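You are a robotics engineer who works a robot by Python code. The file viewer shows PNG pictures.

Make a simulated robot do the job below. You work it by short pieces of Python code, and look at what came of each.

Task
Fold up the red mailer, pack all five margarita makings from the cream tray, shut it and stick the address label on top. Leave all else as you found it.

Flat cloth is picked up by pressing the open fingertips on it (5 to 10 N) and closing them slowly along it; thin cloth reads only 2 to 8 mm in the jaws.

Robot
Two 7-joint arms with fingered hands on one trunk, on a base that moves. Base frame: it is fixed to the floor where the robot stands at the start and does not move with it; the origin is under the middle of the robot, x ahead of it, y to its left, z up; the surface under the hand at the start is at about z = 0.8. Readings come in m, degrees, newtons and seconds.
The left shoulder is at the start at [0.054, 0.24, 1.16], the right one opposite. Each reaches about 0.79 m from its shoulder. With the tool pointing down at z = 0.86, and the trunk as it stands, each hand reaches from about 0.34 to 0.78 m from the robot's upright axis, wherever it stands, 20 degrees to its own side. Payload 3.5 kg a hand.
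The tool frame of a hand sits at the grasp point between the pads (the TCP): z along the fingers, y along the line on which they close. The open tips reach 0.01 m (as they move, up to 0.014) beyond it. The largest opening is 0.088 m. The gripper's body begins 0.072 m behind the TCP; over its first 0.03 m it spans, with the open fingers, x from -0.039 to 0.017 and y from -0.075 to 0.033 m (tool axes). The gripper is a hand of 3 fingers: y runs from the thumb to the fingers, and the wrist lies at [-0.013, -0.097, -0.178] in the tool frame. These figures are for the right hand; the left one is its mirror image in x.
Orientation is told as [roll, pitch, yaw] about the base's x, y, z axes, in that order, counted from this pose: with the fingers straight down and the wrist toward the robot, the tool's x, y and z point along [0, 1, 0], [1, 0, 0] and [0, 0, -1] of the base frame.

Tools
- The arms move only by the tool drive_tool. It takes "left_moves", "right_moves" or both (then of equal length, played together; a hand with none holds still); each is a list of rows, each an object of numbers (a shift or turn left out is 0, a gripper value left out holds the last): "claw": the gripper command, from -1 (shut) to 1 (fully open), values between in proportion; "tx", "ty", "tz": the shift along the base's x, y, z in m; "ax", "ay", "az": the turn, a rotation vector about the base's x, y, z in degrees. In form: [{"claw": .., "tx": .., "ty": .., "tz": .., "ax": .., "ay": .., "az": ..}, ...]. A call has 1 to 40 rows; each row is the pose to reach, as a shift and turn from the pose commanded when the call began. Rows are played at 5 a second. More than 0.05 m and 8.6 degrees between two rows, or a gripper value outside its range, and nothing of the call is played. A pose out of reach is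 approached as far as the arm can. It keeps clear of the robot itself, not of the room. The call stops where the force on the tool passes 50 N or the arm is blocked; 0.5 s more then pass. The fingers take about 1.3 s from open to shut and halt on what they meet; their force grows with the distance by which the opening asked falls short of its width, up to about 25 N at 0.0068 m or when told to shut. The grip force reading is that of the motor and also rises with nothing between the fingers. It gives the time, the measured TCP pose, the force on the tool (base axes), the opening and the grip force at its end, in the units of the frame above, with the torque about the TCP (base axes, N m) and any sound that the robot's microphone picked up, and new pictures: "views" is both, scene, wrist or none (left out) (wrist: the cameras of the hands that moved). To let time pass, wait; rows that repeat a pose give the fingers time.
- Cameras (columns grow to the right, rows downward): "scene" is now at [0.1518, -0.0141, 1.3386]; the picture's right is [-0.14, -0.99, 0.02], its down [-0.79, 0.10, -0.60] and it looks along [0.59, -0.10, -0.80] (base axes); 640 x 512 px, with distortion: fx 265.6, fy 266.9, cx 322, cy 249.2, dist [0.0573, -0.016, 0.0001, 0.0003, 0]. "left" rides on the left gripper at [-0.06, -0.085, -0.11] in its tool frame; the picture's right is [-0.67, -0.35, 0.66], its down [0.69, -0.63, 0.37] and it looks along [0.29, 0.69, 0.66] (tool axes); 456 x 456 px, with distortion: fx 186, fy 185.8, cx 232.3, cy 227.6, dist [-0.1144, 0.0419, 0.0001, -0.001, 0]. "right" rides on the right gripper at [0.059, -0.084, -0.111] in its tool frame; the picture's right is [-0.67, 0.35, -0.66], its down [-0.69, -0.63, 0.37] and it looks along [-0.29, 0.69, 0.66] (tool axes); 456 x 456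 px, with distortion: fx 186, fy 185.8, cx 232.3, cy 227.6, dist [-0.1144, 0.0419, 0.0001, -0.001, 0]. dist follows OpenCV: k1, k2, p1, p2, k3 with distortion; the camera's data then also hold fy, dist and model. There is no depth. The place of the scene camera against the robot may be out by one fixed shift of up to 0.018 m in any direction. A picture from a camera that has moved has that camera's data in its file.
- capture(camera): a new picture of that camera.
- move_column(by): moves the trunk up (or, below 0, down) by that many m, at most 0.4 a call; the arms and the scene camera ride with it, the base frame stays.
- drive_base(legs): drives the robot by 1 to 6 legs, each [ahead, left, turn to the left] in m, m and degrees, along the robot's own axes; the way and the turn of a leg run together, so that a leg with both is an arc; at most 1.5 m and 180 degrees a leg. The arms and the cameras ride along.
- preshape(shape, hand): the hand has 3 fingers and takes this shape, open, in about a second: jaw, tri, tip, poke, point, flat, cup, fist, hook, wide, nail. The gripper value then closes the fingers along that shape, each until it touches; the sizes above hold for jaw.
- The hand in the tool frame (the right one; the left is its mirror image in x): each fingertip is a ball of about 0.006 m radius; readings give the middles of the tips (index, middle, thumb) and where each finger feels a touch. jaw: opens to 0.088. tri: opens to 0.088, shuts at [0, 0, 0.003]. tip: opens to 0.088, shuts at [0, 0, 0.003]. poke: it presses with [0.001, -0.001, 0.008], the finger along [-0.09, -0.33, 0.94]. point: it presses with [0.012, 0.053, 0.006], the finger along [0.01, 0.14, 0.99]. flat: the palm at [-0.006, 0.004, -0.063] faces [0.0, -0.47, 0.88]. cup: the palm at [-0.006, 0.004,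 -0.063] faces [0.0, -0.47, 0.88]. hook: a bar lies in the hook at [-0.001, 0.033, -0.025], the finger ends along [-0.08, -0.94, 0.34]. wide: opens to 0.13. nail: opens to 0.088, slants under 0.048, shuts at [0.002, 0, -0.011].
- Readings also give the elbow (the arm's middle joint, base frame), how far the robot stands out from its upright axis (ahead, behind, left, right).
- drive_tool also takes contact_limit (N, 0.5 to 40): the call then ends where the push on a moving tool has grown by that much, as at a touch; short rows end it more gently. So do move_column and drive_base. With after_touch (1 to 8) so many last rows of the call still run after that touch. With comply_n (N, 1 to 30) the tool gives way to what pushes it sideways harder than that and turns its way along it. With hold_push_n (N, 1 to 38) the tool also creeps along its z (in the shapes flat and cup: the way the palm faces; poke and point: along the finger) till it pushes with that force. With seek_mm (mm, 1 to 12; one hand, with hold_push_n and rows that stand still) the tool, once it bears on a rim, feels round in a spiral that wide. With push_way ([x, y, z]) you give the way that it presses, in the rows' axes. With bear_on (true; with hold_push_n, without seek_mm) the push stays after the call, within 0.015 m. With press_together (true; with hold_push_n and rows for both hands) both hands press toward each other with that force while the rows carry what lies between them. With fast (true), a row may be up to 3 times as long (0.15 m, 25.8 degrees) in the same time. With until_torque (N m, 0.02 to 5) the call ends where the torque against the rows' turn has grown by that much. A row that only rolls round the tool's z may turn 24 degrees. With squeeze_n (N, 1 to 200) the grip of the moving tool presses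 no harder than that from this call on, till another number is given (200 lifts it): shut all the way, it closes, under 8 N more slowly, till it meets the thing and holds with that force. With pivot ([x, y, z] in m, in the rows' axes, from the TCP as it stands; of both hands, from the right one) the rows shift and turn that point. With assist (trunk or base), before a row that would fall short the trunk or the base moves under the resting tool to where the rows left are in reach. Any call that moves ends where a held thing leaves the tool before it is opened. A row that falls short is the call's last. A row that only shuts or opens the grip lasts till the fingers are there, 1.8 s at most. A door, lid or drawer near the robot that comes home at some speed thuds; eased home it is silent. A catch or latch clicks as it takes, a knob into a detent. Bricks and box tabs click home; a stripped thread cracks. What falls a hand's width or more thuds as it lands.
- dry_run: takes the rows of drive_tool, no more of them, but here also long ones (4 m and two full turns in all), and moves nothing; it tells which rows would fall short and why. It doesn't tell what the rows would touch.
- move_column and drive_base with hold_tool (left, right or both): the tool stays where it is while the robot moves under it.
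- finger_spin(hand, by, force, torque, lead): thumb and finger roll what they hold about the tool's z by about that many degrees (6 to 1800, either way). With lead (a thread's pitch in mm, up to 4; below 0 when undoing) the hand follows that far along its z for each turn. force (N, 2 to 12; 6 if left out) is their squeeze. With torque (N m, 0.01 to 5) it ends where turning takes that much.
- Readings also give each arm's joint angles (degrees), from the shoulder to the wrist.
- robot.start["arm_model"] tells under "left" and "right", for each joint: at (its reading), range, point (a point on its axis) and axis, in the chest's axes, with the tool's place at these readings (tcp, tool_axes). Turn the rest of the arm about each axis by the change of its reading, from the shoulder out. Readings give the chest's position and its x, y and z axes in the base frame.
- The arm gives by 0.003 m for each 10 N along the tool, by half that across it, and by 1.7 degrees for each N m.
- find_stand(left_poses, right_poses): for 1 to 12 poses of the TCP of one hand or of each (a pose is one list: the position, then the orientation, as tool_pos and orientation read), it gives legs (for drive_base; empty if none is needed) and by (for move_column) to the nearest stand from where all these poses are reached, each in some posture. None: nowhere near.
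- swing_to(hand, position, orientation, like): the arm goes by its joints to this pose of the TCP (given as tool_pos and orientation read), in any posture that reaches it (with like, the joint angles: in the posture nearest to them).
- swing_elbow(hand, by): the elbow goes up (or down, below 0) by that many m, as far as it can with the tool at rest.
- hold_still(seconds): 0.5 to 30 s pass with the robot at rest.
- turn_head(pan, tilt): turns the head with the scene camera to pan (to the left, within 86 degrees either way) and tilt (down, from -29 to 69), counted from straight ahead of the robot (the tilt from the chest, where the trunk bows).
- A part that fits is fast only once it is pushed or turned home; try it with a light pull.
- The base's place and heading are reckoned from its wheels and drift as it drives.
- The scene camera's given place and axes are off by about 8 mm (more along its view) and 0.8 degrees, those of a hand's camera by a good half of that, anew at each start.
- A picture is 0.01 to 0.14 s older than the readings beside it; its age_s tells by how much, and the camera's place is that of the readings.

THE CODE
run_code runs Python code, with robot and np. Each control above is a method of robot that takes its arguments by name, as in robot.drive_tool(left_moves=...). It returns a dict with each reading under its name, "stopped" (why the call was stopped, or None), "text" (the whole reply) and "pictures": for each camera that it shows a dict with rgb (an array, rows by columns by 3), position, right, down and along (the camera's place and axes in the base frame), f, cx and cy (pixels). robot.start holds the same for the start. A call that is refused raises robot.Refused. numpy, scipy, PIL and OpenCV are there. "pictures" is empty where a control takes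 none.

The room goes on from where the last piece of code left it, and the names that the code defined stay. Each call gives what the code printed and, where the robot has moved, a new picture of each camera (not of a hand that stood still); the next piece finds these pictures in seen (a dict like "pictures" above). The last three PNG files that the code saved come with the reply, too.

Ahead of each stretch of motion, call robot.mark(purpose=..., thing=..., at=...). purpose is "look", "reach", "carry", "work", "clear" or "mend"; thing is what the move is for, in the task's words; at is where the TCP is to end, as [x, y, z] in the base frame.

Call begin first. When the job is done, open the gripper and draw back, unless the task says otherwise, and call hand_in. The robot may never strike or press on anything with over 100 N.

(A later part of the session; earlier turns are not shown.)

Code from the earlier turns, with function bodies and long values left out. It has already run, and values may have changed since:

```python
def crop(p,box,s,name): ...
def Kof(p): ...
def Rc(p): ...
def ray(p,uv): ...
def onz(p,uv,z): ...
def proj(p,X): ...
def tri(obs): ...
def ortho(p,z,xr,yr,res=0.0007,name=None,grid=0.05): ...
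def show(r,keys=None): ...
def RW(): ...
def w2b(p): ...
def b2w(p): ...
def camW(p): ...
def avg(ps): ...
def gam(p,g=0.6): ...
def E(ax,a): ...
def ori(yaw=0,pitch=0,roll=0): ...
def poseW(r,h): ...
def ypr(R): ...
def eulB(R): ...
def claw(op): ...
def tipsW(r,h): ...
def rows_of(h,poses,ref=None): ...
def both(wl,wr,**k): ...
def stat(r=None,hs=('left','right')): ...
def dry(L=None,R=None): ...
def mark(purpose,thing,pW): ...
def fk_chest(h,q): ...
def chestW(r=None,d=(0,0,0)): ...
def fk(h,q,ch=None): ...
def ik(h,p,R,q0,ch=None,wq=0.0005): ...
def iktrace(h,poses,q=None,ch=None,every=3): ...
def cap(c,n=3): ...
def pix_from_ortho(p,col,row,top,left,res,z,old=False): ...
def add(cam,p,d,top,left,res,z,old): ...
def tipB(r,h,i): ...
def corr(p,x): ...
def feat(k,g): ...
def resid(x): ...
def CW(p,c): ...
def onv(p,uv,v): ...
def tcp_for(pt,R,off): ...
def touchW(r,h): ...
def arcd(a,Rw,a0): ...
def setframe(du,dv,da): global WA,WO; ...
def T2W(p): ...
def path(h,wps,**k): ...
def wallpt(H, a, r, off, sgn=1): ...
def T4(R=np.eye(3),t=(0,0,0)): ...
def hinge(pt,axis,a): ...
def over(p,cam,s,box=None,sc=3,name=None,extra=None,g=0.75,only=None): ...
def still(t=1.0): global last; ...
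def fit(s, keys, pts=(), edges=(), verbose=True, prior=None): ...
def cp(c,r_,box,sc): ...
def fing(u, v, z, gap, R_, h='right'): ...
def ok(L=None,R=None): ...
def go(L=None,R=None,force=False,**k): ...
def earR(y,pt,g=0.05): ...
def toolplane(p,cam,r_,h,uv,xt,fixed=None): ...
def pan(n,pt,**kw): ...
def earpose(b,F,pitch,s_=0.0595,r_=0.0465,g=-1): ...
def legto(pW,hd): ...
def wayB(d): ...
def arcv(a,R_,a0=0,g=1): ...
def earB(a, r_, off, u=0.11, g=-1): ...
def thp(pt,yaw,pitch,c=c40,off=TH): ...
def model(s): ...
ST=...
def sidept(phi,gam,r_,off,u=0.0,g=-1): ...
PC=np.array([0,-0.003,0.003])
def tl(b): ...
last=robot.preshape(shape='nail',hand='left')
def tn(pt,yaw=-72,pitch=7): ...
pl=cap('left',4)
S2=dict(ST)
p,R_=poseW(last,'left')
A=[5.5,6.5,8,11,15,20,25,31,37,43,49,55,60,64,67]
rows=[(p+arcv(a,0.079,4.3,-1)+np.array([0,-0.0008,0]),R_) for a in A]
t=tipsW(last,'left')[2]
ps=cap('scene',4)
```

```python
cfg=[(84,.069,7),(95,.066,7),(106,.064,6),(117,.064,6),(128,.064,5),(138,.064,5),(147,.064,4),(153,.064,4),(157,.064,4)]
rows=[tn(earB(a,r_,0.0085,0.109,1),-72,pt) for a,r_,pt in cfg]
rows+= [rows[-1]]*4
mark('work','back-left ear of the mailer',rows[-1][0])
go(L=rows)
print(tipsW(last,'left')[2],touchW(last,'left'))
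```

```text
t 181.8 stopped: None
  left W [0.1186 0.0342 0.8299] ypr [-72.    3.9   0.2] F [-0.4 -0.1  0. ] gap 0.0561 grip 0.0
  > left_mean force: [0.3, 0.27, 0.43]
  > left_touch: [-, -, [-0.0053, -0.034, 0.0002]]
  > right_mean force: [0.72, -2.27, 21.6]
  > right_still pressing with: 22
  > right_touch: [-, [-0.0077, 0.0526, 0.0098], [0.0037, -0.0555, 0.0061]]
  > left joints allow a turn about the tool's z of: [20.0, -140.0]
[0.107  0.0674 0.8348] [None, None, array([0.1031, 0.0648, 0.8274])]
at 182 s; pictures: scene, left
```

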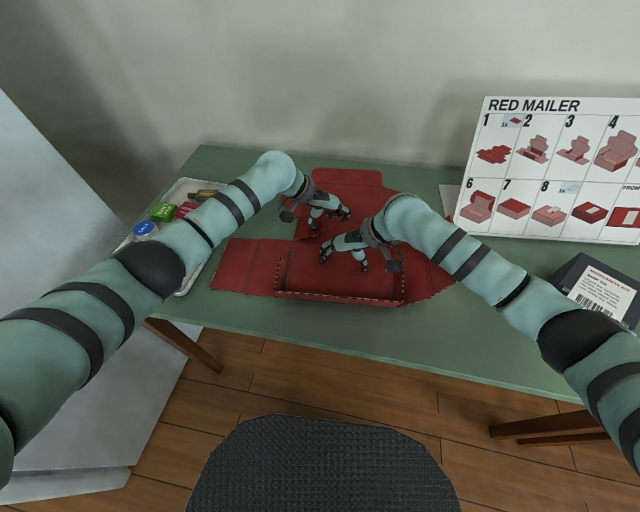

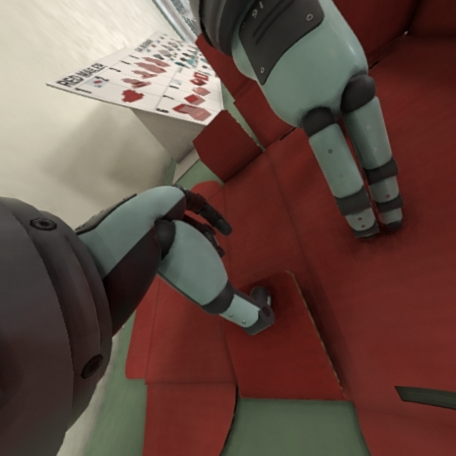

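```python
w=[tn(earB(a,0.065,0.0085,0.109,1),-72,pt) for a,pt in ((140,4),(120,4),(100,4),(82,5))]
w+=[tn((0.105,0.158,0.885),-72,5),tn((0.09,0.19,0.905),-72,5),tn((0.035,0.265,0.89),-70,5),tn((-0.012,0.297,0.845),-70,5),tn((-0.013,0.298,0.832),-70,5)]
L=path('left',w,step=0.028)
print(len(L))
mark('reach','left side wall of the mailer',w[-1][0])
go(L=L)
print(tipsW(last,'left'))
ps=cap('scene',4); pl=cap('left',4)
ST['BL']=85
over(pl,'left',ST,sc=2,name='a.png',extra=[tipsW(last,'left')[2]])
ortho(CW(pl,'left'),0.803,(-0.1,0.1),(0.2,0.4),0.0002,'b.png',0.02)
```

```text
13
t 185.6 stopped: None
  left W [0.0013 0.2653 0.8275] ypr [-70.    5.2  -0. ] F [0.7 0.  0.8] gap 0.0561 grip 0.1
  > right_still pressing with: 22
  > right_touch: [-, [-0.0061, 0.0525, 0.0103], [0.0037, -0.0556, 0.006]]
  > left joints allow a turn about the tool's z of: [210.0, -180.0]
[[ 0.0129  0.2343  0.836 ]
 [ 0.0069  0.2739  0.8668]
 [-0.0109  0.2988  0.8305]]
at 188 s; pictures: scene, left, a.png, b.png
```

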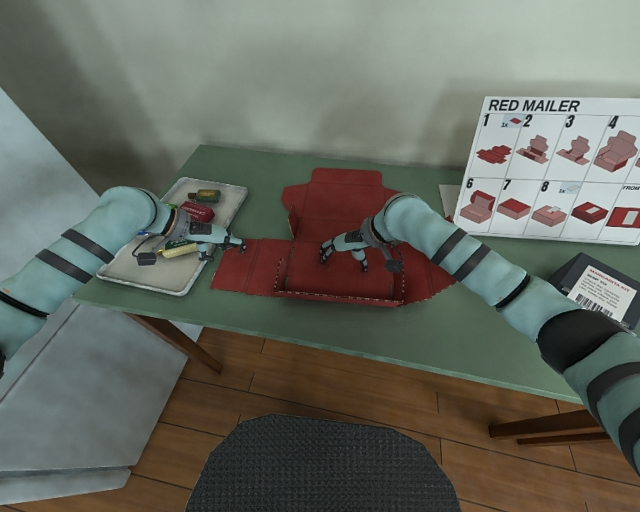

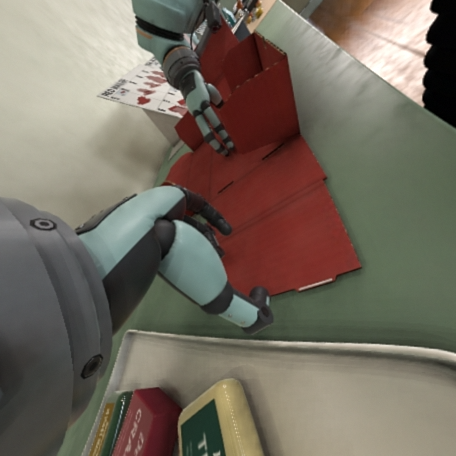

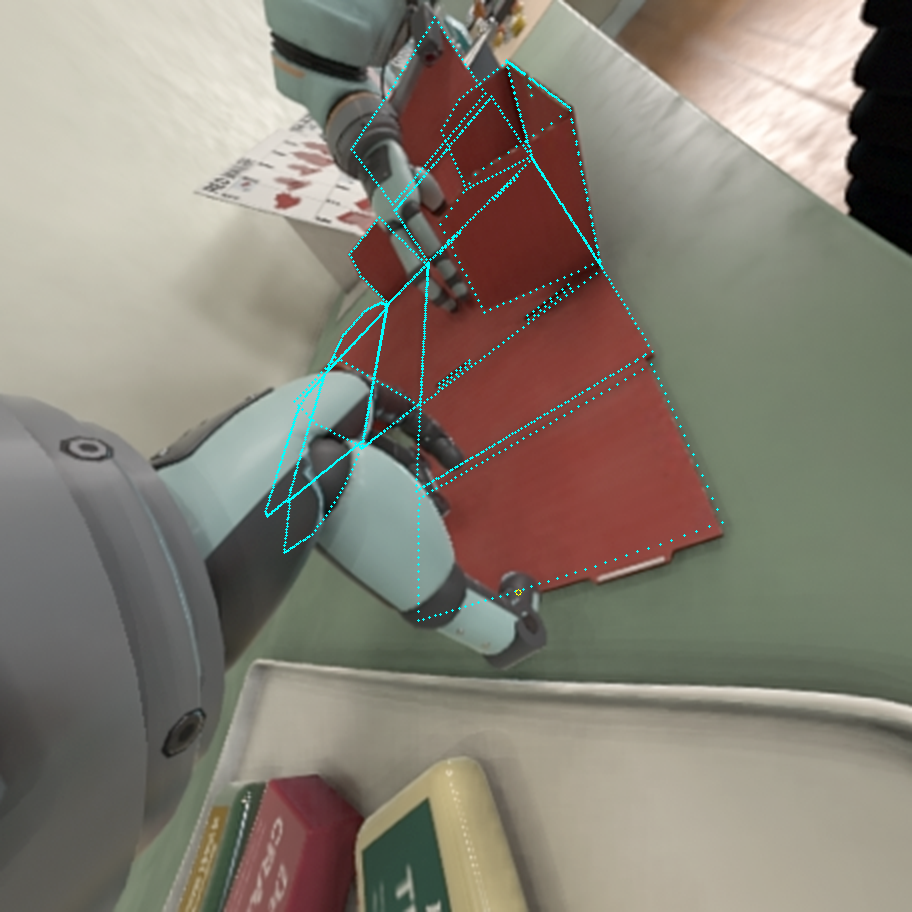

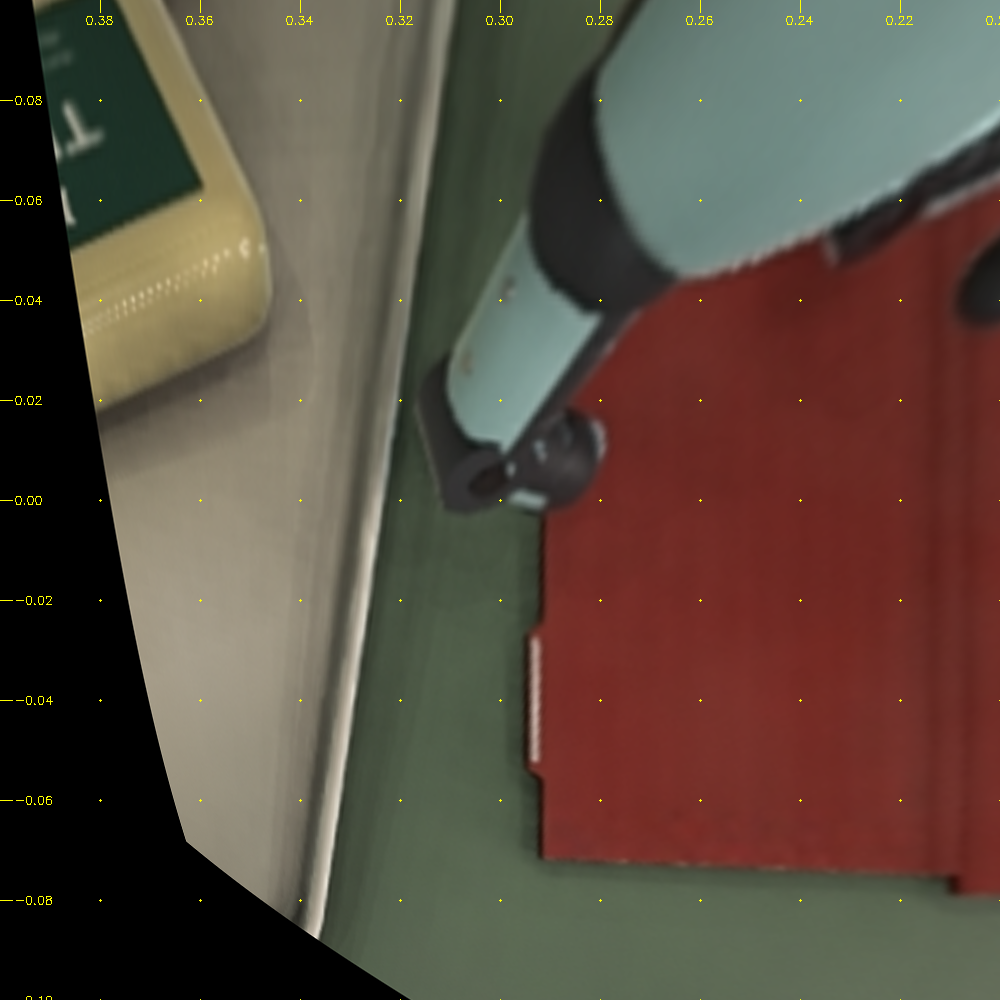

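```python
p,R_=poseW(last,'left'); t=tipsW(last,'left')[2]
d=np.array([-0.012,0.2995,0.8115])-t
rows=[(p+d*f,R_) for f in (0.3,0.65,0.9,1)]
mark('reach','left side wall of the mailer',rows[-1][0])
go(L=rows,contact_limit=3)
print(tipsW(last,'left')[2])
if last['stopped'] is None:
    p,R_=poseW(last,'left'); t=tipsW(last,'left')[2]
    dv=0.293-t[1]
    rows=[(p+np.array([0,dv*f,0]),R_) for f in (0,0,0.15,0.4,0.7,0.9,1,1)]
    mark('work','left side wall of the mailer',rows[-1][0])
    go(L=rows,hold_push_n=2.5,push_way=[0,0,-1])
    print(tipsW(last,'left'),touchW(last,'left'))
```

```text
t 189.5 stopped: None
  left W [-0.0023  0.2658  0.8098] ypr [-70.1   5.2   0.1] F [-0.3 -0.1 -0.7] gap 0.0561 grip 0.2
  > right_still pressing with: 22
  > right_touch: [-, [-0.0075, 0.0519, 0.0092], [0.003, -0.0548, 0.0056]]
  > left joints allow a turn about the tool's z of: [210.0, -180.0]
[-0.0145  0.2992  0.8128]
t 191.6 stopped: None
  left W [-0.0014  0.2593  0.8042] ypr [-70.1   5.    0. ] F [-1.1  2.5  4. ] gap 0.0562 grip 0.0
  > left_touch: [-, -, [0.0019, -0.0333, 0.0004]]
  > right_still pressing with: 22
  > right_touch: [-, [-0.0069, 0.053, 0.009], [0.003, -0.0552, 0.0062]]
  > left joints allow a turn about the tool's z of: [200.0, -180.0]
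[[ 0.0102  0.2282  0.8126]
 [ 0.0043  0.2678  0.8435]
 [-0.0135  0.2928  0.8073]] [None, None, array([-0.0109,  0.2911,  0.8009])]
at 192 s; pictures: scene, left
```

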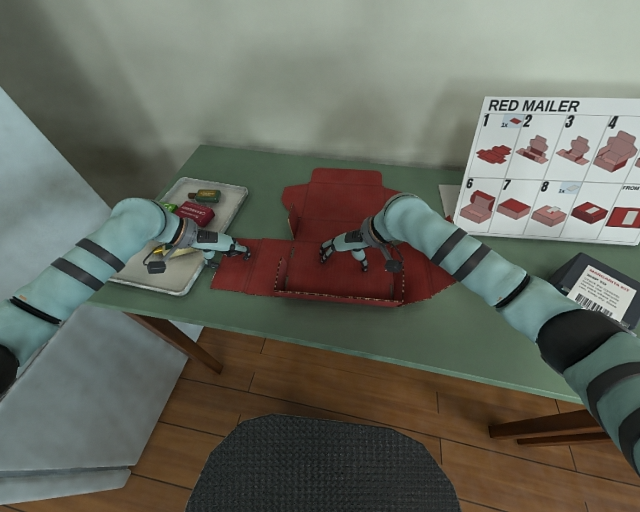

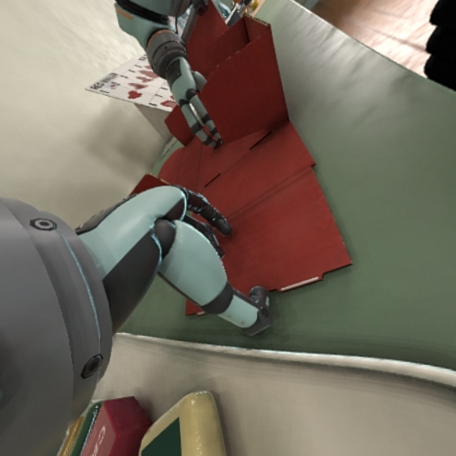

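```python
pl=cap('left',4)
ortho(CW(pl,'left'),0.803,(-0.08,0.04),(0.23,0.35),0.00012,'b.png',0.01)
```

```text
at 194 s; pictures: b.png
```

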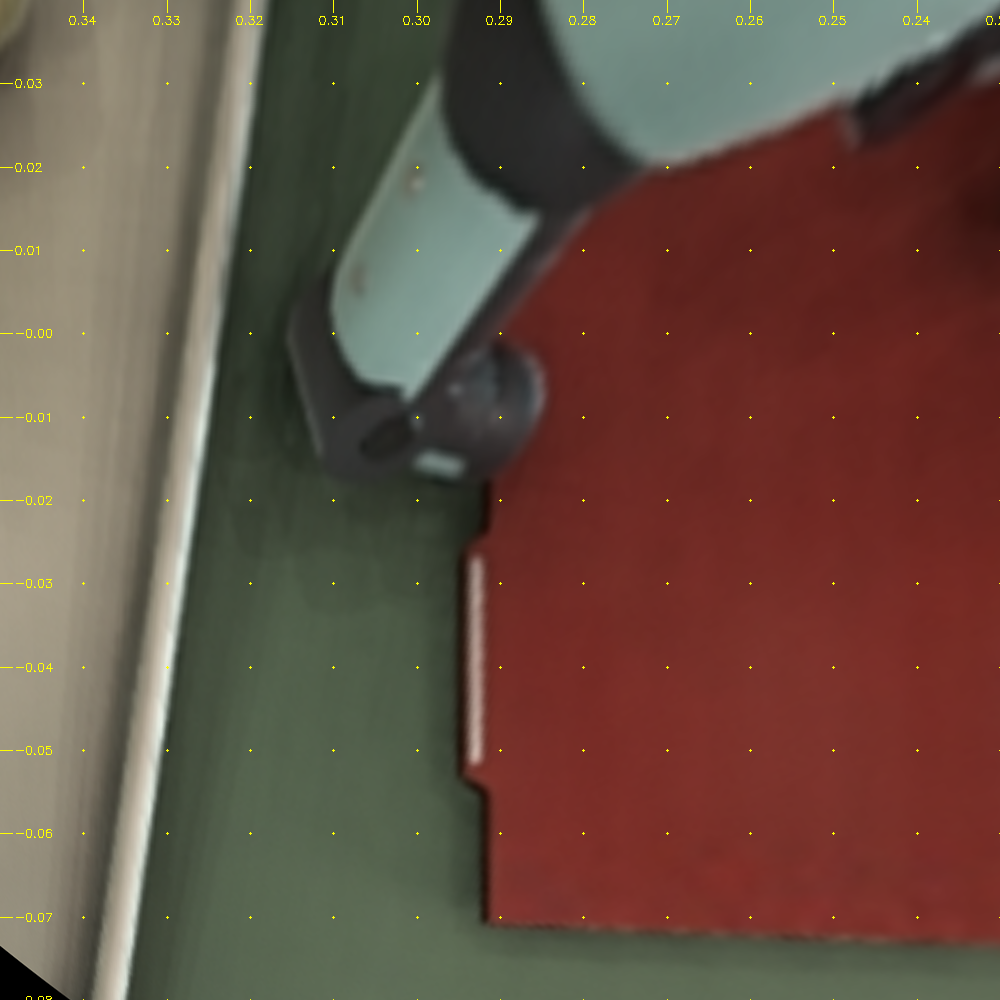

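```python
p,R_=poseW(last,'left')
rows=[(p+np.array([0,-0.0025*f,0]),R_) for f in (0.5,1,1)]
mark('work','left side wall of the mailer',rows[-1][0])
go(L=rows,hold_push_n=3,push_way=[0,0,-1])
print(tipsW(last,'left')[2],touchW(last,'left'))
```

```text
t 195.7 stopped: None
  left W [-0.0014  0.259   0.804 ] ypr [-70.1   4.9   0.1] F [-0.6  5.2  2.8] gap 0.0561 grip 0.1
  > left_touch: [-, -, [-0.0002, -0.0331, -0.0016]]
  > right_still pressing with: 22
  > right_touch: [-, [-0.0072, 0.0521, 0.0098], [0.0028, -0.0545, 0.0064]]
  > left joints allow a turn about the tool's z of: [200.0, -180.0]
[-0.0119  0.2926  0.808 ] [None, None, array([-0.0128,  0.2901,  0.8028])]
at 196 s; pictures: scene
```

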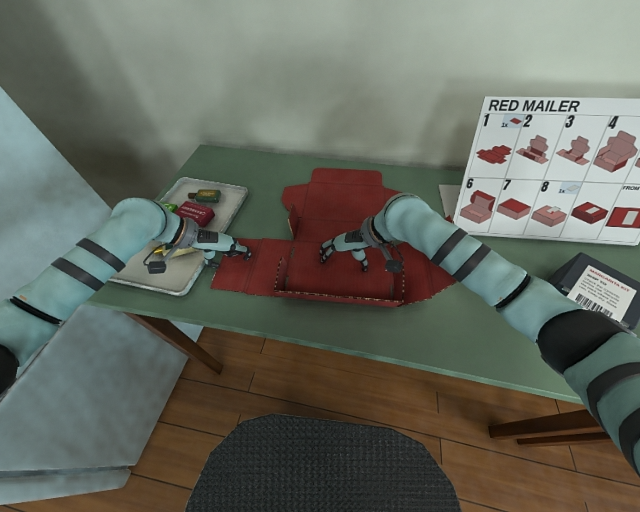

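```python
p,R_=poseW(last,'left')
A=[0.7,1.5,3,5.5,9,13,18,23,29,35,41,47,53,58,62,65]
pre=[1,2,2.2]+[2.2]*13
rows=[(p+arcv(a,0.08,0,-1)+np.array([0,-0.001*q,0]),R_) for a,q in zip(A,pre)]
print(rows[-1][0]-p)
mark('work','left side wall of the mailer',rows[-1][0])
go(L=rows,hold_push_n=7,push_way=wayB([0,-np.cos(np.radians(25)),-np.sin(np.radians(25))]))
t=tipsW(last,'left')[2]; print(t,touchW(last,'left'), np.hypot(t[1]-0.2105,t[2]-0.8015),np.degrees(np.arctan2(t[2]-0.8015,t[1]-0.2105)))
still(0.5)
ps=cap('scene',4); pl=cap('left',4)
crop(gam(ps,0.7),(170,200,330,320),6,'a.png')
crop(gam(pl,0.7),(150,100,400,400),3,'b.png')
```

```text
[ 0.     -0.0484  0.0725]
t 200.1 stopped: None
  left W [-0.0014  0.2117  0.8782] ypr [-70.1   5.1   0.1] F [ 1.2  0.5 -0.2] gap 0.0559 grip 0.1
  > right_still pressing with: 22
  > right_touch: [-, [-0.0067, 0.0533, 0.0091], [0.0022, -0.0549, 0.005]]
  > left joints allow a turn about the tool's z of: [220.0, -120.0]
[-0.0142  0.2439  0.8819] None 0.08709645503466207 67.45432271328345
t 200.8 {'left': array([-0.31,  0.06,  0.05]), 'right': array([-0.28, -3.03, 22.08])} torque R [-0.221  0.021  0.08 ]
at 203 s; pictures: scene, left, a.png, b.png
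```

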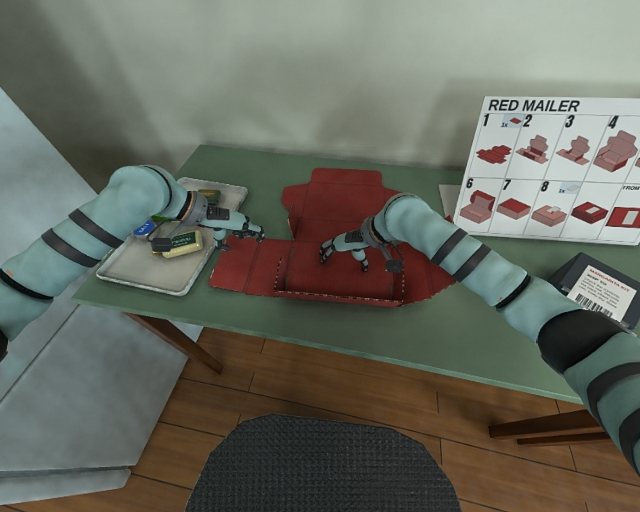

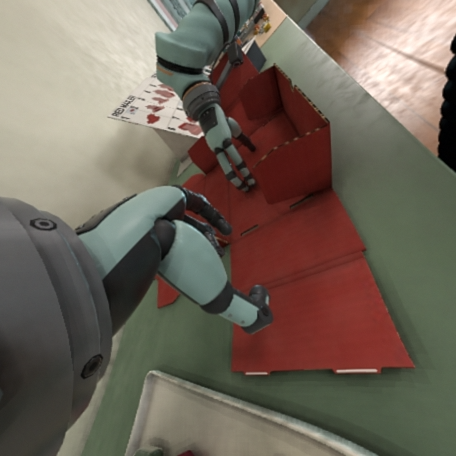

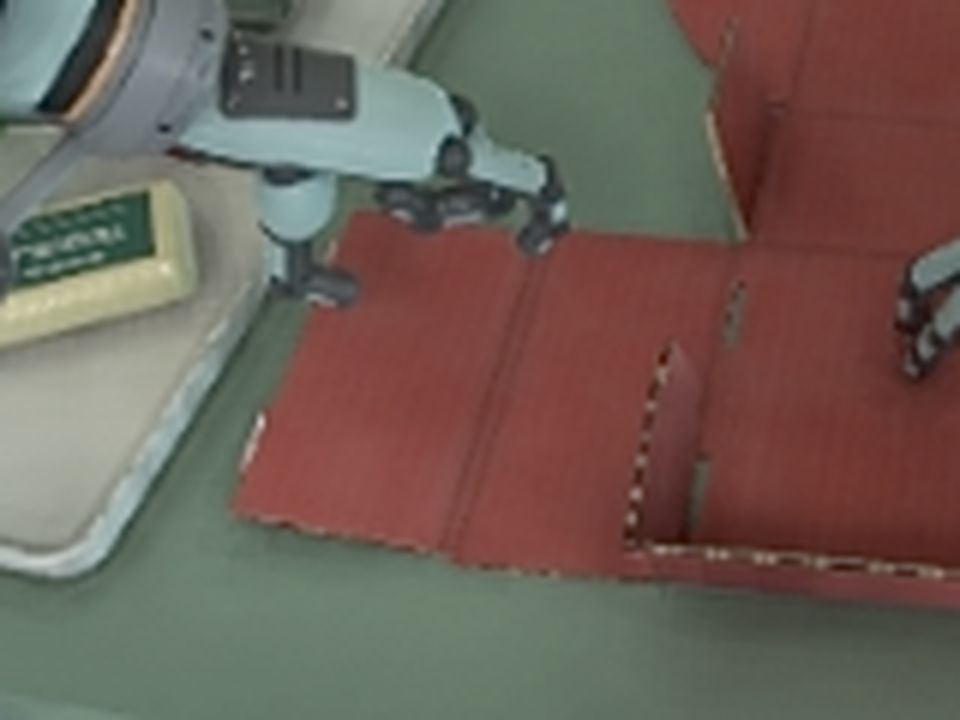

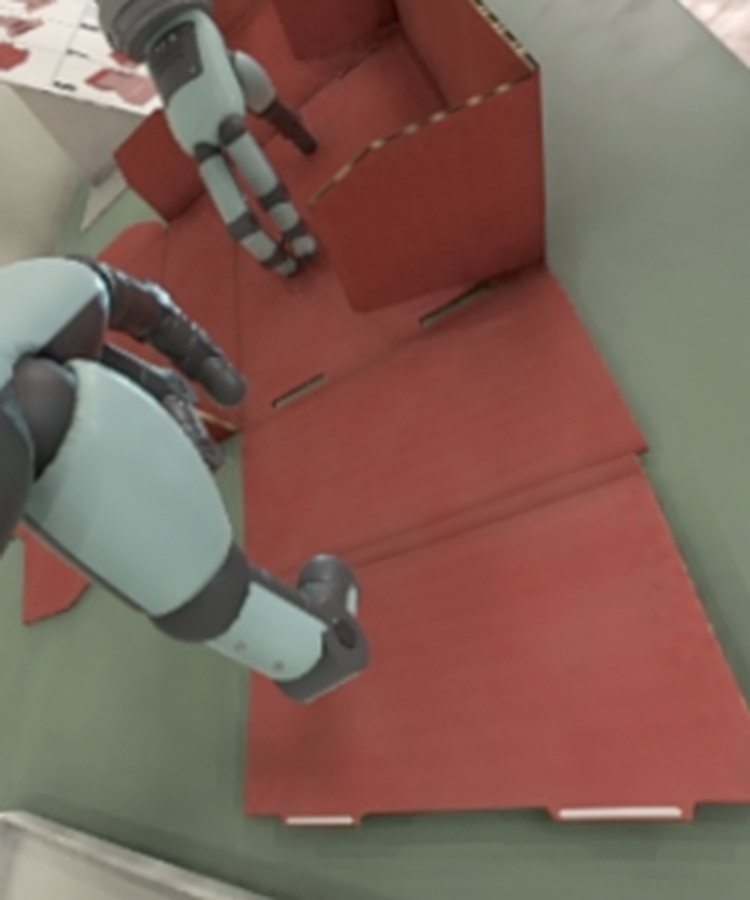

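```python
S2=dict(ST); S2['TL']=8; S2['IL']=8
pts=[(pl,'left','IL',1,(414,367)),(pl,'left','IL',2,(232,371.5)),(ps,'scene','IL',1,(170+232/6,200+512/6)),(ps,'scene','IL',2,(170+357/6,200+212/6)),(pl,'left','SL',1,(150+648/3,100+450/3)),(pl,'left','SL',0,(150+547/3,100+267/3))]
S3=fit(S2,['IL','u','v','a'],pts=pts)
print(model(S3)['IL'])
for i,(a,b) in enumerate((((414,367),(170+232/6,200+512/6)),((232,371.5),(170+357/6,200+212/6)))):
    print(tri([(CW(pl,'left'),a),(CW(ps,'scene'),b)]))
```

```text
{'IL': 1.1071, 'u': -0.0003, 'v': 0.0018, 'a': -0.3446} res [ 0.3  0.1  0.1 -0.7 -0.8  0.2 -0.7 -0.3 -1.1 -0.2  0.4  0.4]
[[-0.075   0.2142  0.8025]
 [-0.0716  0.2887  0.8144]
 [ 0.0744  0.2878  0.8144]
 [ 0.077   0.2133  0.8025]]
(array([-0.0708,  0.2883,  0.8134]), [0.0007028581527305444, 0.0007028581527304596])
(array([0.0777, 0.2884, 0.8103]), [0.0006436149075882648, 0.0006436149075882756])
at 203 s; pictures: none, as the robot has not moved
```

```python
setframe(0,0.0015,-0.3)
stat()
w=[tn((-0.014,0.275,0.872),-70,6),tn((-0.014,0.294,0.848),-70,8),tn((-0.014,0.2965,0.826),-70,9),tn((-0.014,0.2965,0.812),-70,9)]
mark('reach','left side wall of the mailer',w[-1][0])
go(L=path('left',w,step=0.016))
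print(tipsW(last,'left'))
p,R_=poseW(last,'left'); t=tipsW(last,'left')[2]
if abs(np.array(last['left_ft_force'])).max()<3:
    dv=0.276-t[1]
    rows=[(p+np.array([0,dv*f,-0.002]),R_) for f in (0,0.08,0.2,0.35,0.5,0.7,0.9,1)]
    mark('work','left side wall of the mailer',rows[-1][0])
    go(L=rows,hold_push_n=2.5,push_way=[0,0,-1])
    print(tipsW(last,'left'),touchW(last,'left'))
```

```text
frame [0.5413 0.1532 0.    ] -2.7361442167613435
t 200.8 stopped: None
  left W [-0.0026  0.2104  0.8782] ypr [-69.8   5.1   0.1] F [-0.4  0.9  0. ] gap 0.0559 grip 0.1
  right W [ 0.0156 -0.0091  0.8112] ypr [80.3  1.6 -0.4] F [-1.2 -3.4 22. ] gap 0.0785 grip 0.2
  > left_mean force: [-0.31, 0.07, 0.05]
  > right_mean force: [-0.41, -3.02, 22.08]
  > right_still pressing with: 22
  > right_touch: [-, [-0.0069, 0.0525, 0.0092], [0.003, -0.0546, 0.0059]]
t 205.1 stopped: None
  left W [-0.0021  0.2621  0.8102] ypr [-70.1   9.1  -0.1] F [-0.1 -0.9 -1.1] gap 0.0559 grip 0.0
  > right_still pressing with: 22
  > right_touch: [-, [-0.0065, 0.0527, 0.0095], [0.003, -0.0555, 0.006]]
  > left joints allow a turn about the tool's z of: [200.0, -180.0]
[[ 0.0093  0.2317  0.821 ]
 [ 0.0026  0.2732  0.849 ]
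 [-0.0149  0.2944  0.8115]]
t 207.4 stopped: None
  left W [-0.0025  0.2454  0.8062] ypr [-70.2   8.9   0.1] F [0.8 2.2 3.5] gap 0.0564 grip 0.1
  > left_touch: [-, -, [0.0047, -0.0347, -0.0012]]
  > right_still pressing with: 22
  > right_touch: [-, [-0.0073, 0.0529, 0.0109], [0.0035, -0.0558, 0.006]]
  > left joints allow a turn about the tool's z of: [200.0, -170.0]
[[ 0.0088  0.2149  0.8169]
 [ 0.0022  0.2563  0.845 ]
 [-0.0146  0.2789  0.8078]] [None, None, array([-0.0098,  0.2794,  0.802 ])]
at 208 s; pictures: scene, left
```

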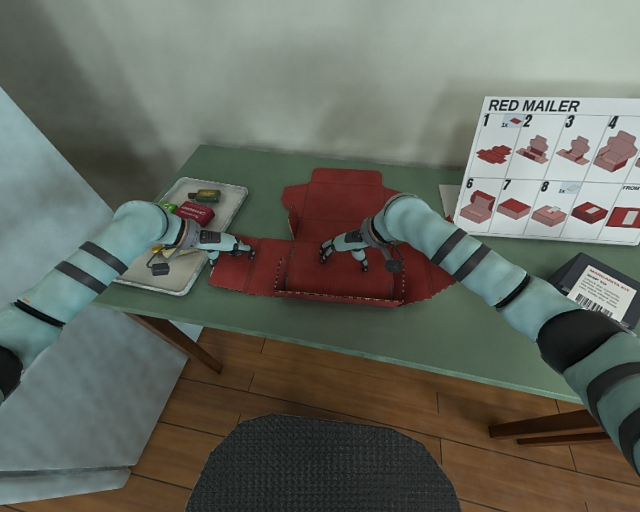

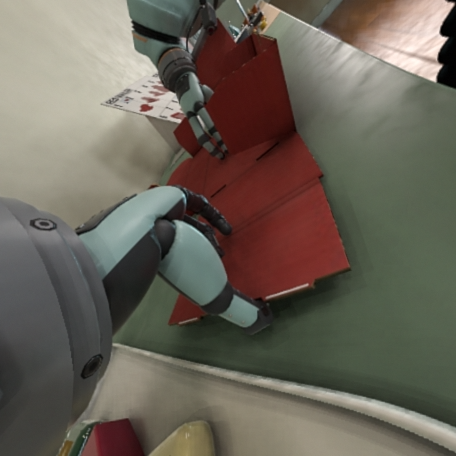

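```python
cfg=[(0,15,.068,9),(2,22,.066,9),(6,31,.064,10),(13,39,.062,10),(24,45,.06,11),(36,48,.06,11),(48,49,.06,12),(60,50,.06,12),(72,50,.06,13),(83,51,.06,13),(89,53,.06,14),(92,58,.06,14)]
rows=[tn(sidept(a,g_,r_,0.0085,-0.015,1),-70-6*i/11,pt) for i,(a,g_,r_,pt) in enumerate(cfg)]
rows+=[rows[-1]]*3
print([r[0].round(3) for r in rows[::3]])
mark('work','left side wall of the mailer',rows[-1][0])
go(L=rows)
print(tipsW(last,'left'),touchW(last,'left'))
```

```text
[array([-0.003,  0.246,  0.811]), array([-0.004,  0.22 ,  0.866]), array([-0.005,  0.148,  0.928]), array([-0.006,  0.064,  0.937]), array([-0.006,  0.038,  0.926])]
t 211.3 stopped: None
  left W [-0.0064  0.0373  0.9247] ypr [-75.6  13.8  -0.3] F [1.1 0.5 0.9] gap 0.0561 grip 0.1
  > left_mean force: [0.72, 1.24, 1.09]
  > left_touch: [-, -, [-0.0039, -0.0338, -0.0003]]
  > right_mean force: [-0.13, -2.51, 21.75]
  > right_still pressing with: 22
  > right_touch: [-, [-0.0079, 0.0527, 0.0091], [0.0033, -0.0551, 0.0056]]
  > left joints allow a turn about the tool's z of: [230.0, -120.0]
[[ 0.0018  0.0068  0.9381]
 [-0.0012  0.051   0.9626]
 [-0.0147  0.0708  0.9233]] [None, None, array([-0.0184,  0.0681,  0.9169])]
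at 211 s; pictures: scene, left
```

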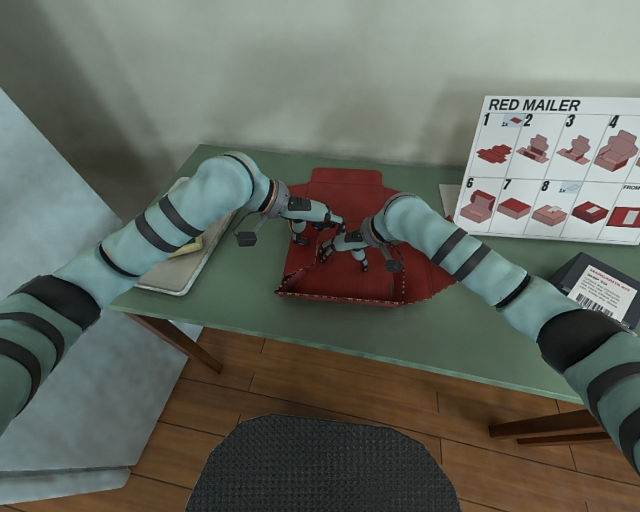

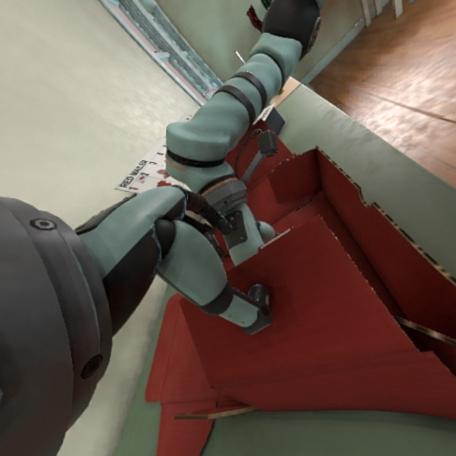

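```python
ps=cap('scene',4); pl=cap('left',4)
S2=dict(ST); S2.update(SL=92,TL=29,IL=29)
over(ps,'scene',S2,box=(230,170,470,330),sc=4,name='a.png')
over(pl,'left',S2,sc=2,name='b.png')
```

```text
at 215 s; pictures: a.png, b.png
```

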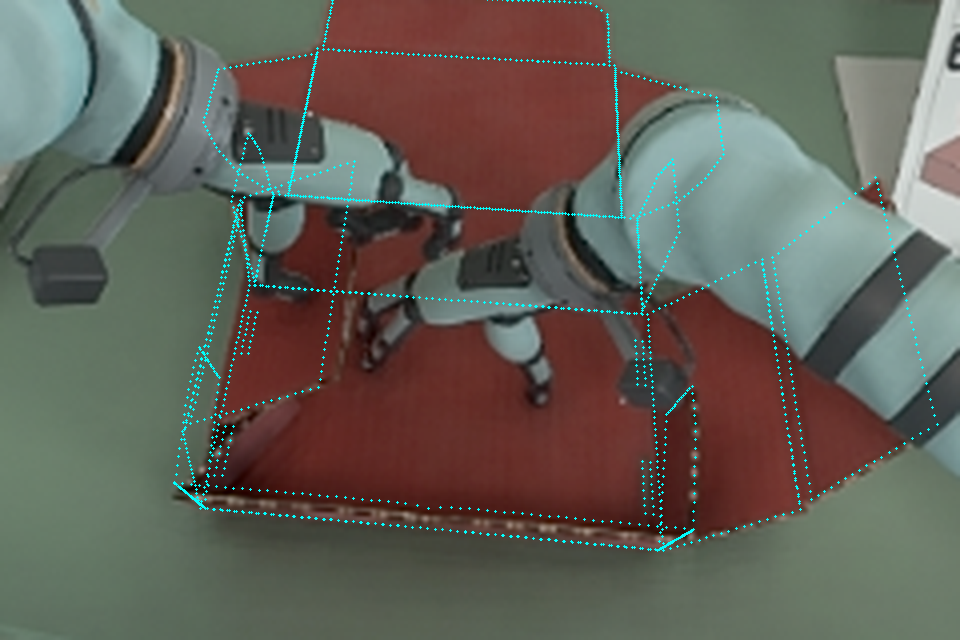

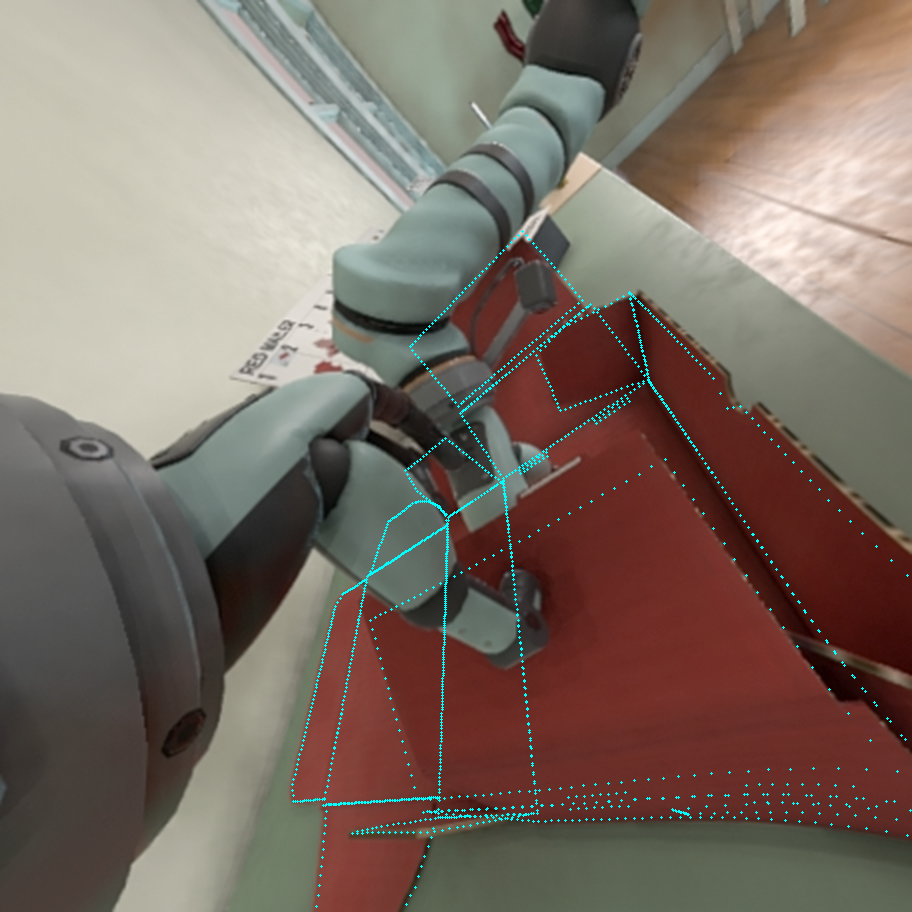

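```python
def earpt(B,a,h,ang=85,g=1):
    b=np.radians(B); hh=h*np.sin(np.radians(ang))
    return np.array([0.079+a*np.cos(b)-hh*np.sin(b), g*(0.123+h*np.cos(np.radians(ang))), 0.8015+a*np.sin(b)+hh*np.cos(b)])
w=[tn(sidept(a,g_,0.06,0.0085,-0.015,1),-76,pt) for a,g_,pt in ((88,46,13),(74,34,12),(60,22,10),(47,10,8))]
w+=[tn((0.0,0.228,0.925),-78,6)]
Rp=ori(-86,-5,12)
w+=[(np.array([0.07,0.19,0.93]),ori(-82,2,6),None),(np.array([0.125,0.145,0.918]),Rp,None),(np.array([0.131,0.128,0.905]),Rp,None)]
L=path('left',w,step=0.032); print(len(L)); print(ok(L))
iktrace('left',L+[(tcp_for(earpt(B,0.058,0.045),Rp,PC),Rp) for B in (0,30,60,91)],every=2)
```

```text
11
True
   left 0 [-0.006  0.055  0.937] [ 48.  41. -33. 104. 101. -75.  -5.] err 0.0 0.0 elbow [-0.22  0.39  1.01]
   left 2 [-0.006  0.124  0.942] [ 44.  49. -28. 104. 111. -79. -10.] err 0.0 0.0 elbow [-0.24  0.43  1.02]
   left 4 [-0.006  0.188  0.909] [ 38.  54. -25. 100. 116. -81. -20.] err 0.0 0.0 elbow [-0.27  0.45  1.02]
   left 6 [0.053 0.192 0.929] [ 51.  49. -29.  86. 117. -90. -25.] err 0.0 0.0 elbow [-0.22  0.42  1.04]
   left 8 [0.114 0.16  0.923] [ 62.  39. -34.  71. 109. -91. -33.] err 0.0 0.0 elbow [-0.17  0.36  1.06]
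   left 10 [0.131 0.128 0.905] [ 64.  33. -36.  64. 103. -88. -36.] err 0.0 0.0 elbow [-0.16  0.33  1.05]
   left 12 [0.106 0.124 0.872] [ 59.  34. -37.  71. 100. -84. -35.] err 0.0 0.0 elbow [-0.17  0.34  1.03]
   left 14 [0.033 0.124 0.861] [ 49.  42. -38.  94.  95. -82. -23.] err 0.0 0.0 elbow [-0.21  0.39  1.01]
at 217 s; pictures: scene
```

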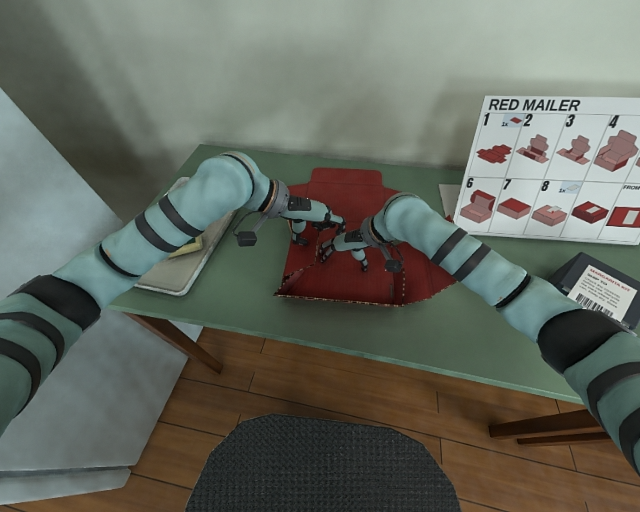

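```python
w[5]=(np.array([0.07,0.195,0.93]),ori(-82,2,6),None)
L=path('left',w,step=0.032)
mark('reach','back-left ear, to raise the back wall',w[-1][0])
go(L=L)
last=robot.preshape(shape='jaw',hand='left'); stat()
ps=cap('scene',4); pl=cap('left',4)
ST.update(SL=50,TL=6,IL=6)
over(ps,'scene',ST,box=(200,150,470,330),sc=4,name='a.png')
over(pl,'left',ST,sc=2,name='b.png',extra=list(tipsW(last,'left'))+[earpt(0,0.058,0.045)])
```

```text
t 220.7 stopped: None
  left W [0.1323 0.1249 0.9034] ypr [-86.4  -4.7  11.7] F [0.1 0.4 0.8] gap 0.0561 grip 0.2
  > right_still pressing with: 22
  > right_touch: [-, [-0.0076, 0.0517, 0.0103], [0.0029, -0.055, 0.0059]]
  > left joints allow a turn about the tool's z of: [40.0, -190.0]
t 221.7 stopped: None
  left W [0.1324 0.1252 0.9034] ypr [-86.3  -4.7  11.8] F [ 0.2  0.4 -0.4] gap 0.0786 grip 0.0
  right W [ 0.0155 -0.0085  0.8113] ypr [80.3  1.9 -0.2] F [-0.3 -1.2 21.9] gap 0.0786 grip 0.1
  > right_still pressing with: 22
  > right_touch: [-, [-0.0085, 0.0515, 0.009], [0.0033, -0.0546, 0.0065]]
at 224 s; pictures: scene, left, a.png, b.png
```

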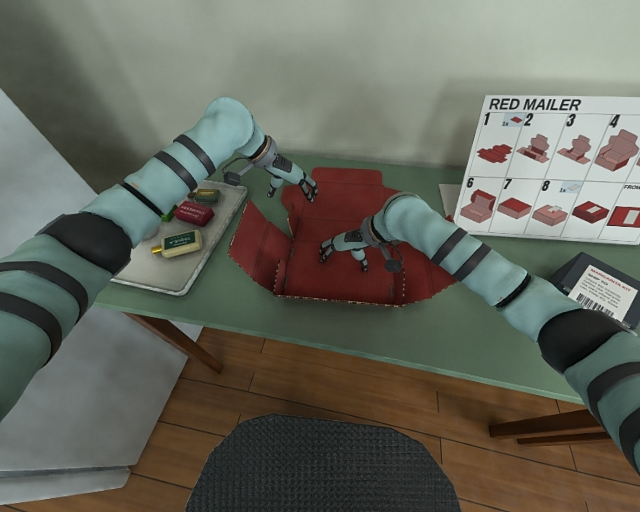

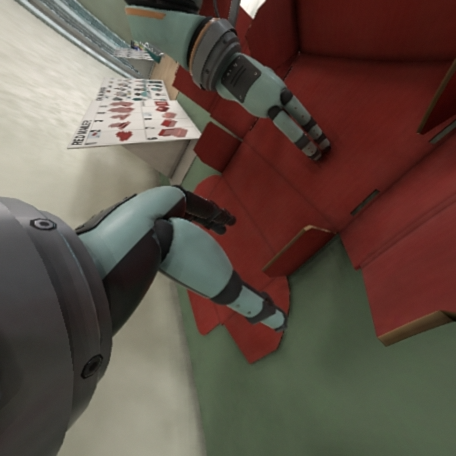

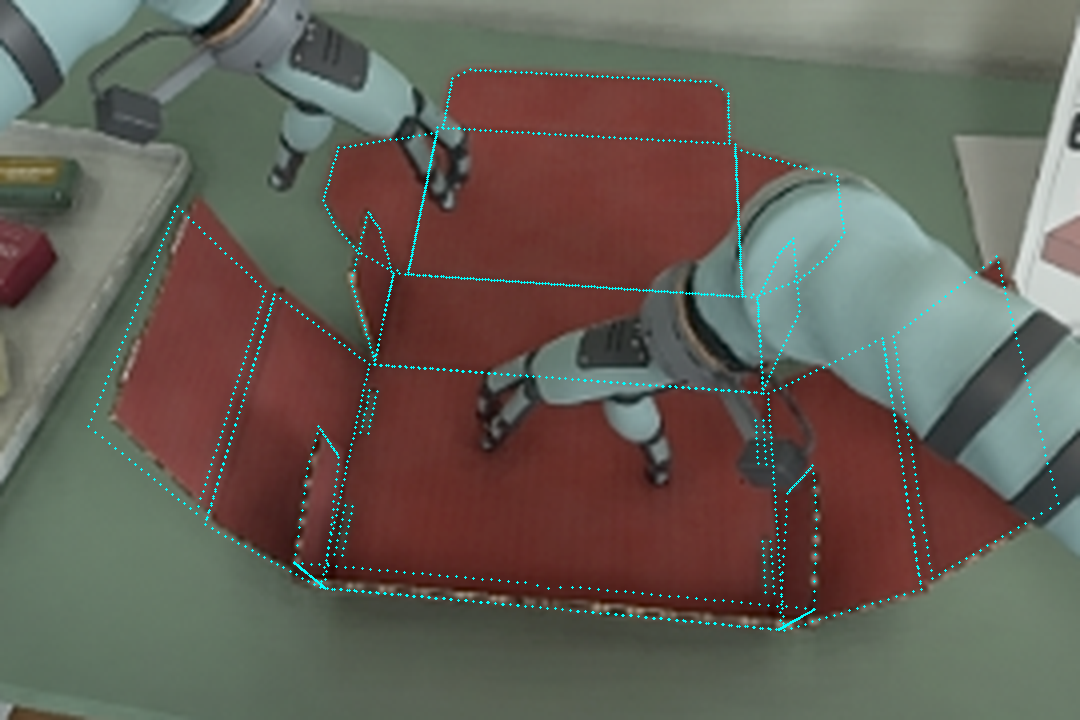

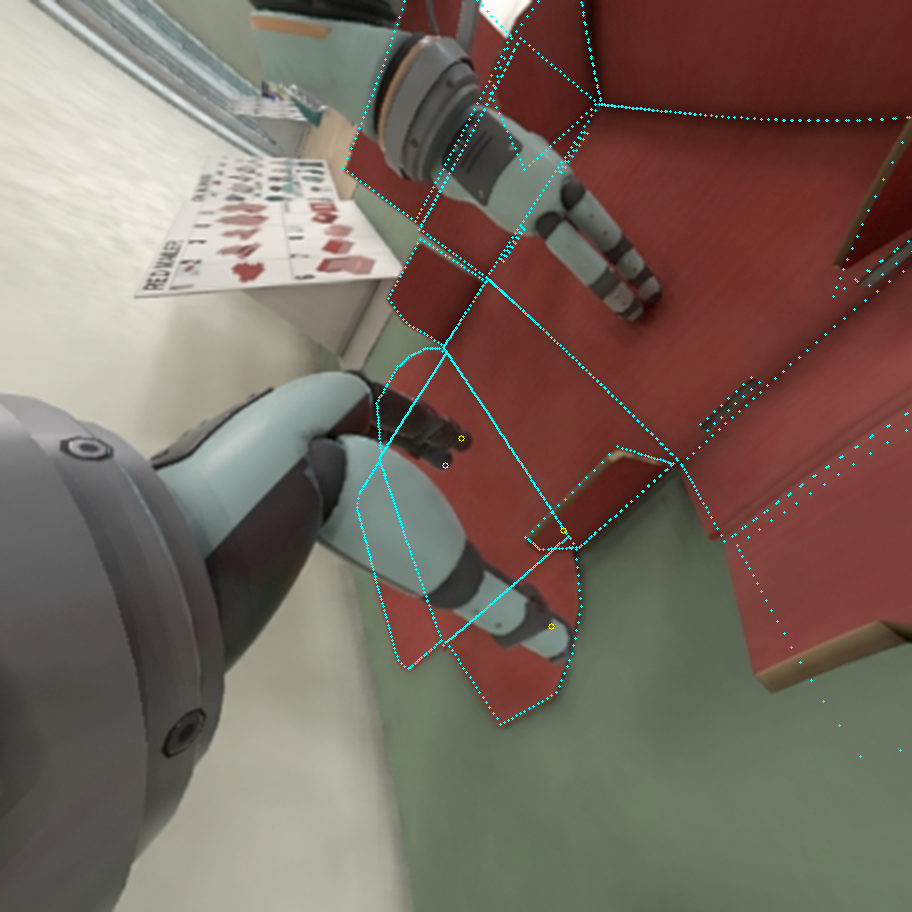

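```python
ST.update(SL=51,TL=10,IL=10,BL=84)
tp=tcp_for(earpt(0,0.057,0.045,84),Rp,PC); print(tp)
p,_=poseW(last,'left')
L=[(p+(tp-p)*f,Rp,claw(g_)) for f,g_ in ((0.2,0.07),(0.5,0.055),(0.8,0.04),(0.95,0.028),(1,0.018))]+[(tp,Rp,-1)]
mark('reach','back-left ear, to raise the back wall',tp)
go(L=L,squeeze_n=24)
print(tipsW(last,'left'),touchW(last,'left'))
```

```text
[0.1356 0.1244 0.8489]
t 227.1 stopped: None
  left W [0.1339 0.1258 0.8506] ypr [-86.   -5.1  12.2] F [-1.3  0.   0. ] gap 0.0016 grip 23.5
  > left_touch: [[-0.003, 0.0006, 0.0028], [0.0114, 0.0008, 0.0054], [0.0001, -0.0024, 0.0006]]
  > right_still pressing with: 22
  > right_touch: [-, [-0.0077, 0.053, 0.0098], [0.0035, -0.0547, 0.0062]]
  > left joints allow a turn about the tool's z of: [30.0, -180.0]
[[0.1312 0.1223 0.8473]
 [0.1446 0.122  0.8499]
 [0.1342 0.1331 0.8488]] [array([0.1316, 0.1253, 0.8472]), array([0.1462, 0.1261, 0.8477]), array([0.134 , 0.1282, 0.8503])]
at 227 s; pictures: scene, left
```

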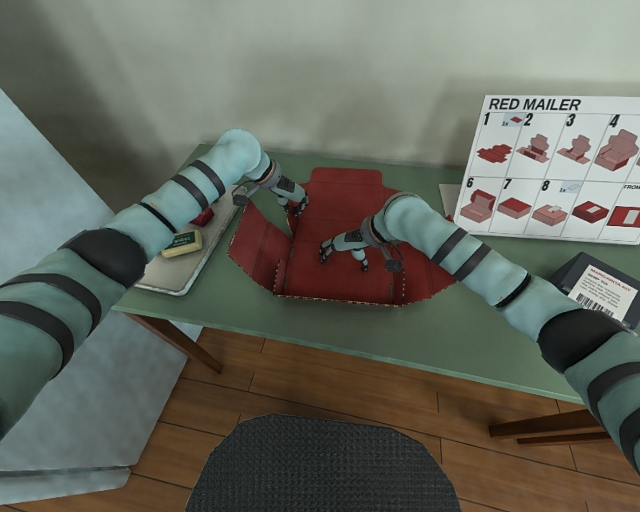

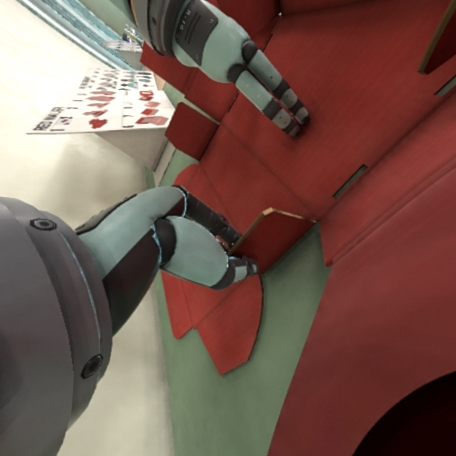

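```python
p0,R0_=poseW(last,'left')
pin=np.array([0.1342,0.1275,0.8488]); offp=R0_.T@(pin-p0); print(offp)
def swing(B,v,yaw,pitch,roll):
    a=np.radians(40.6+B); R_=ori(yaw,pitch,roll)
    return (tcp_for([0.079+0.0727*np.cos(a),v,0.8015+0.0727*np.sin(a)],R_,offp),R_)
Bs=[3,9,17,26,35,44,53,62,70,77,82,84]
L=[swing(B,0.1275-0.006*min(1,B/60),-86-4*B/84,-5,12+2*B/84) for B in Bs]
mark('work','back wall of the mailer',L[-1][0])
go(L=L)
print(tipsW(last,'left'),touchW(last,'left'))
still(0.5)
ps=cap('scene',4); pl=cap('left',4)
S2=dict(ST); S2.update(B=84,BL=92)
over(ps,'scene',S2,box=(200,90,470,330),sc=4,name='a.png')
over(pl,'left',S2,sc=2,name='b.png',extra=list(tipsW(last,'left')))
```

```text
[-0.     -0.0016  0.002 ]
t 230.5 stopped: None
  left W [0.039  0.1193 0.8673] ypr [-89.9  -4.8  14.4] F [2.  0.8 7. ] gap 0.0009 grip 23.8
  > left_touch: [[-0.0062, 0.0012, 0.0029], [0.0067, -0.0007, 0.0024], [0.0003, -0.0038, 0.0015]]
  > right_still pressing with: 22
  > right_touch: [-, [-0.0084, 0.0524, 0.0099], [0.0033, -0.0542, 0.0058]]
  > left joints allow a turn about the tool's z of: [210.0, -140.0]
[[0.0342 0.1162 0.8643]
 [0.0464 0.1173 0.8663]
 [0.0393 0.1256 0.8665]] [array([0.0338, 0.1185, 0.8629]), array([0.0461, 0.1201, 0.8667]), array([0.0397, 0.1232, 0.8662])]
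t 231.1 {'left': array([2.6 , 0.55, 6.86]), 'right': array([-4.69, -0.44, 21.52])} torque R [-0.242  0.028  0.05 ]
at 233 s; pictures: scene, left, a.png, b.png
```

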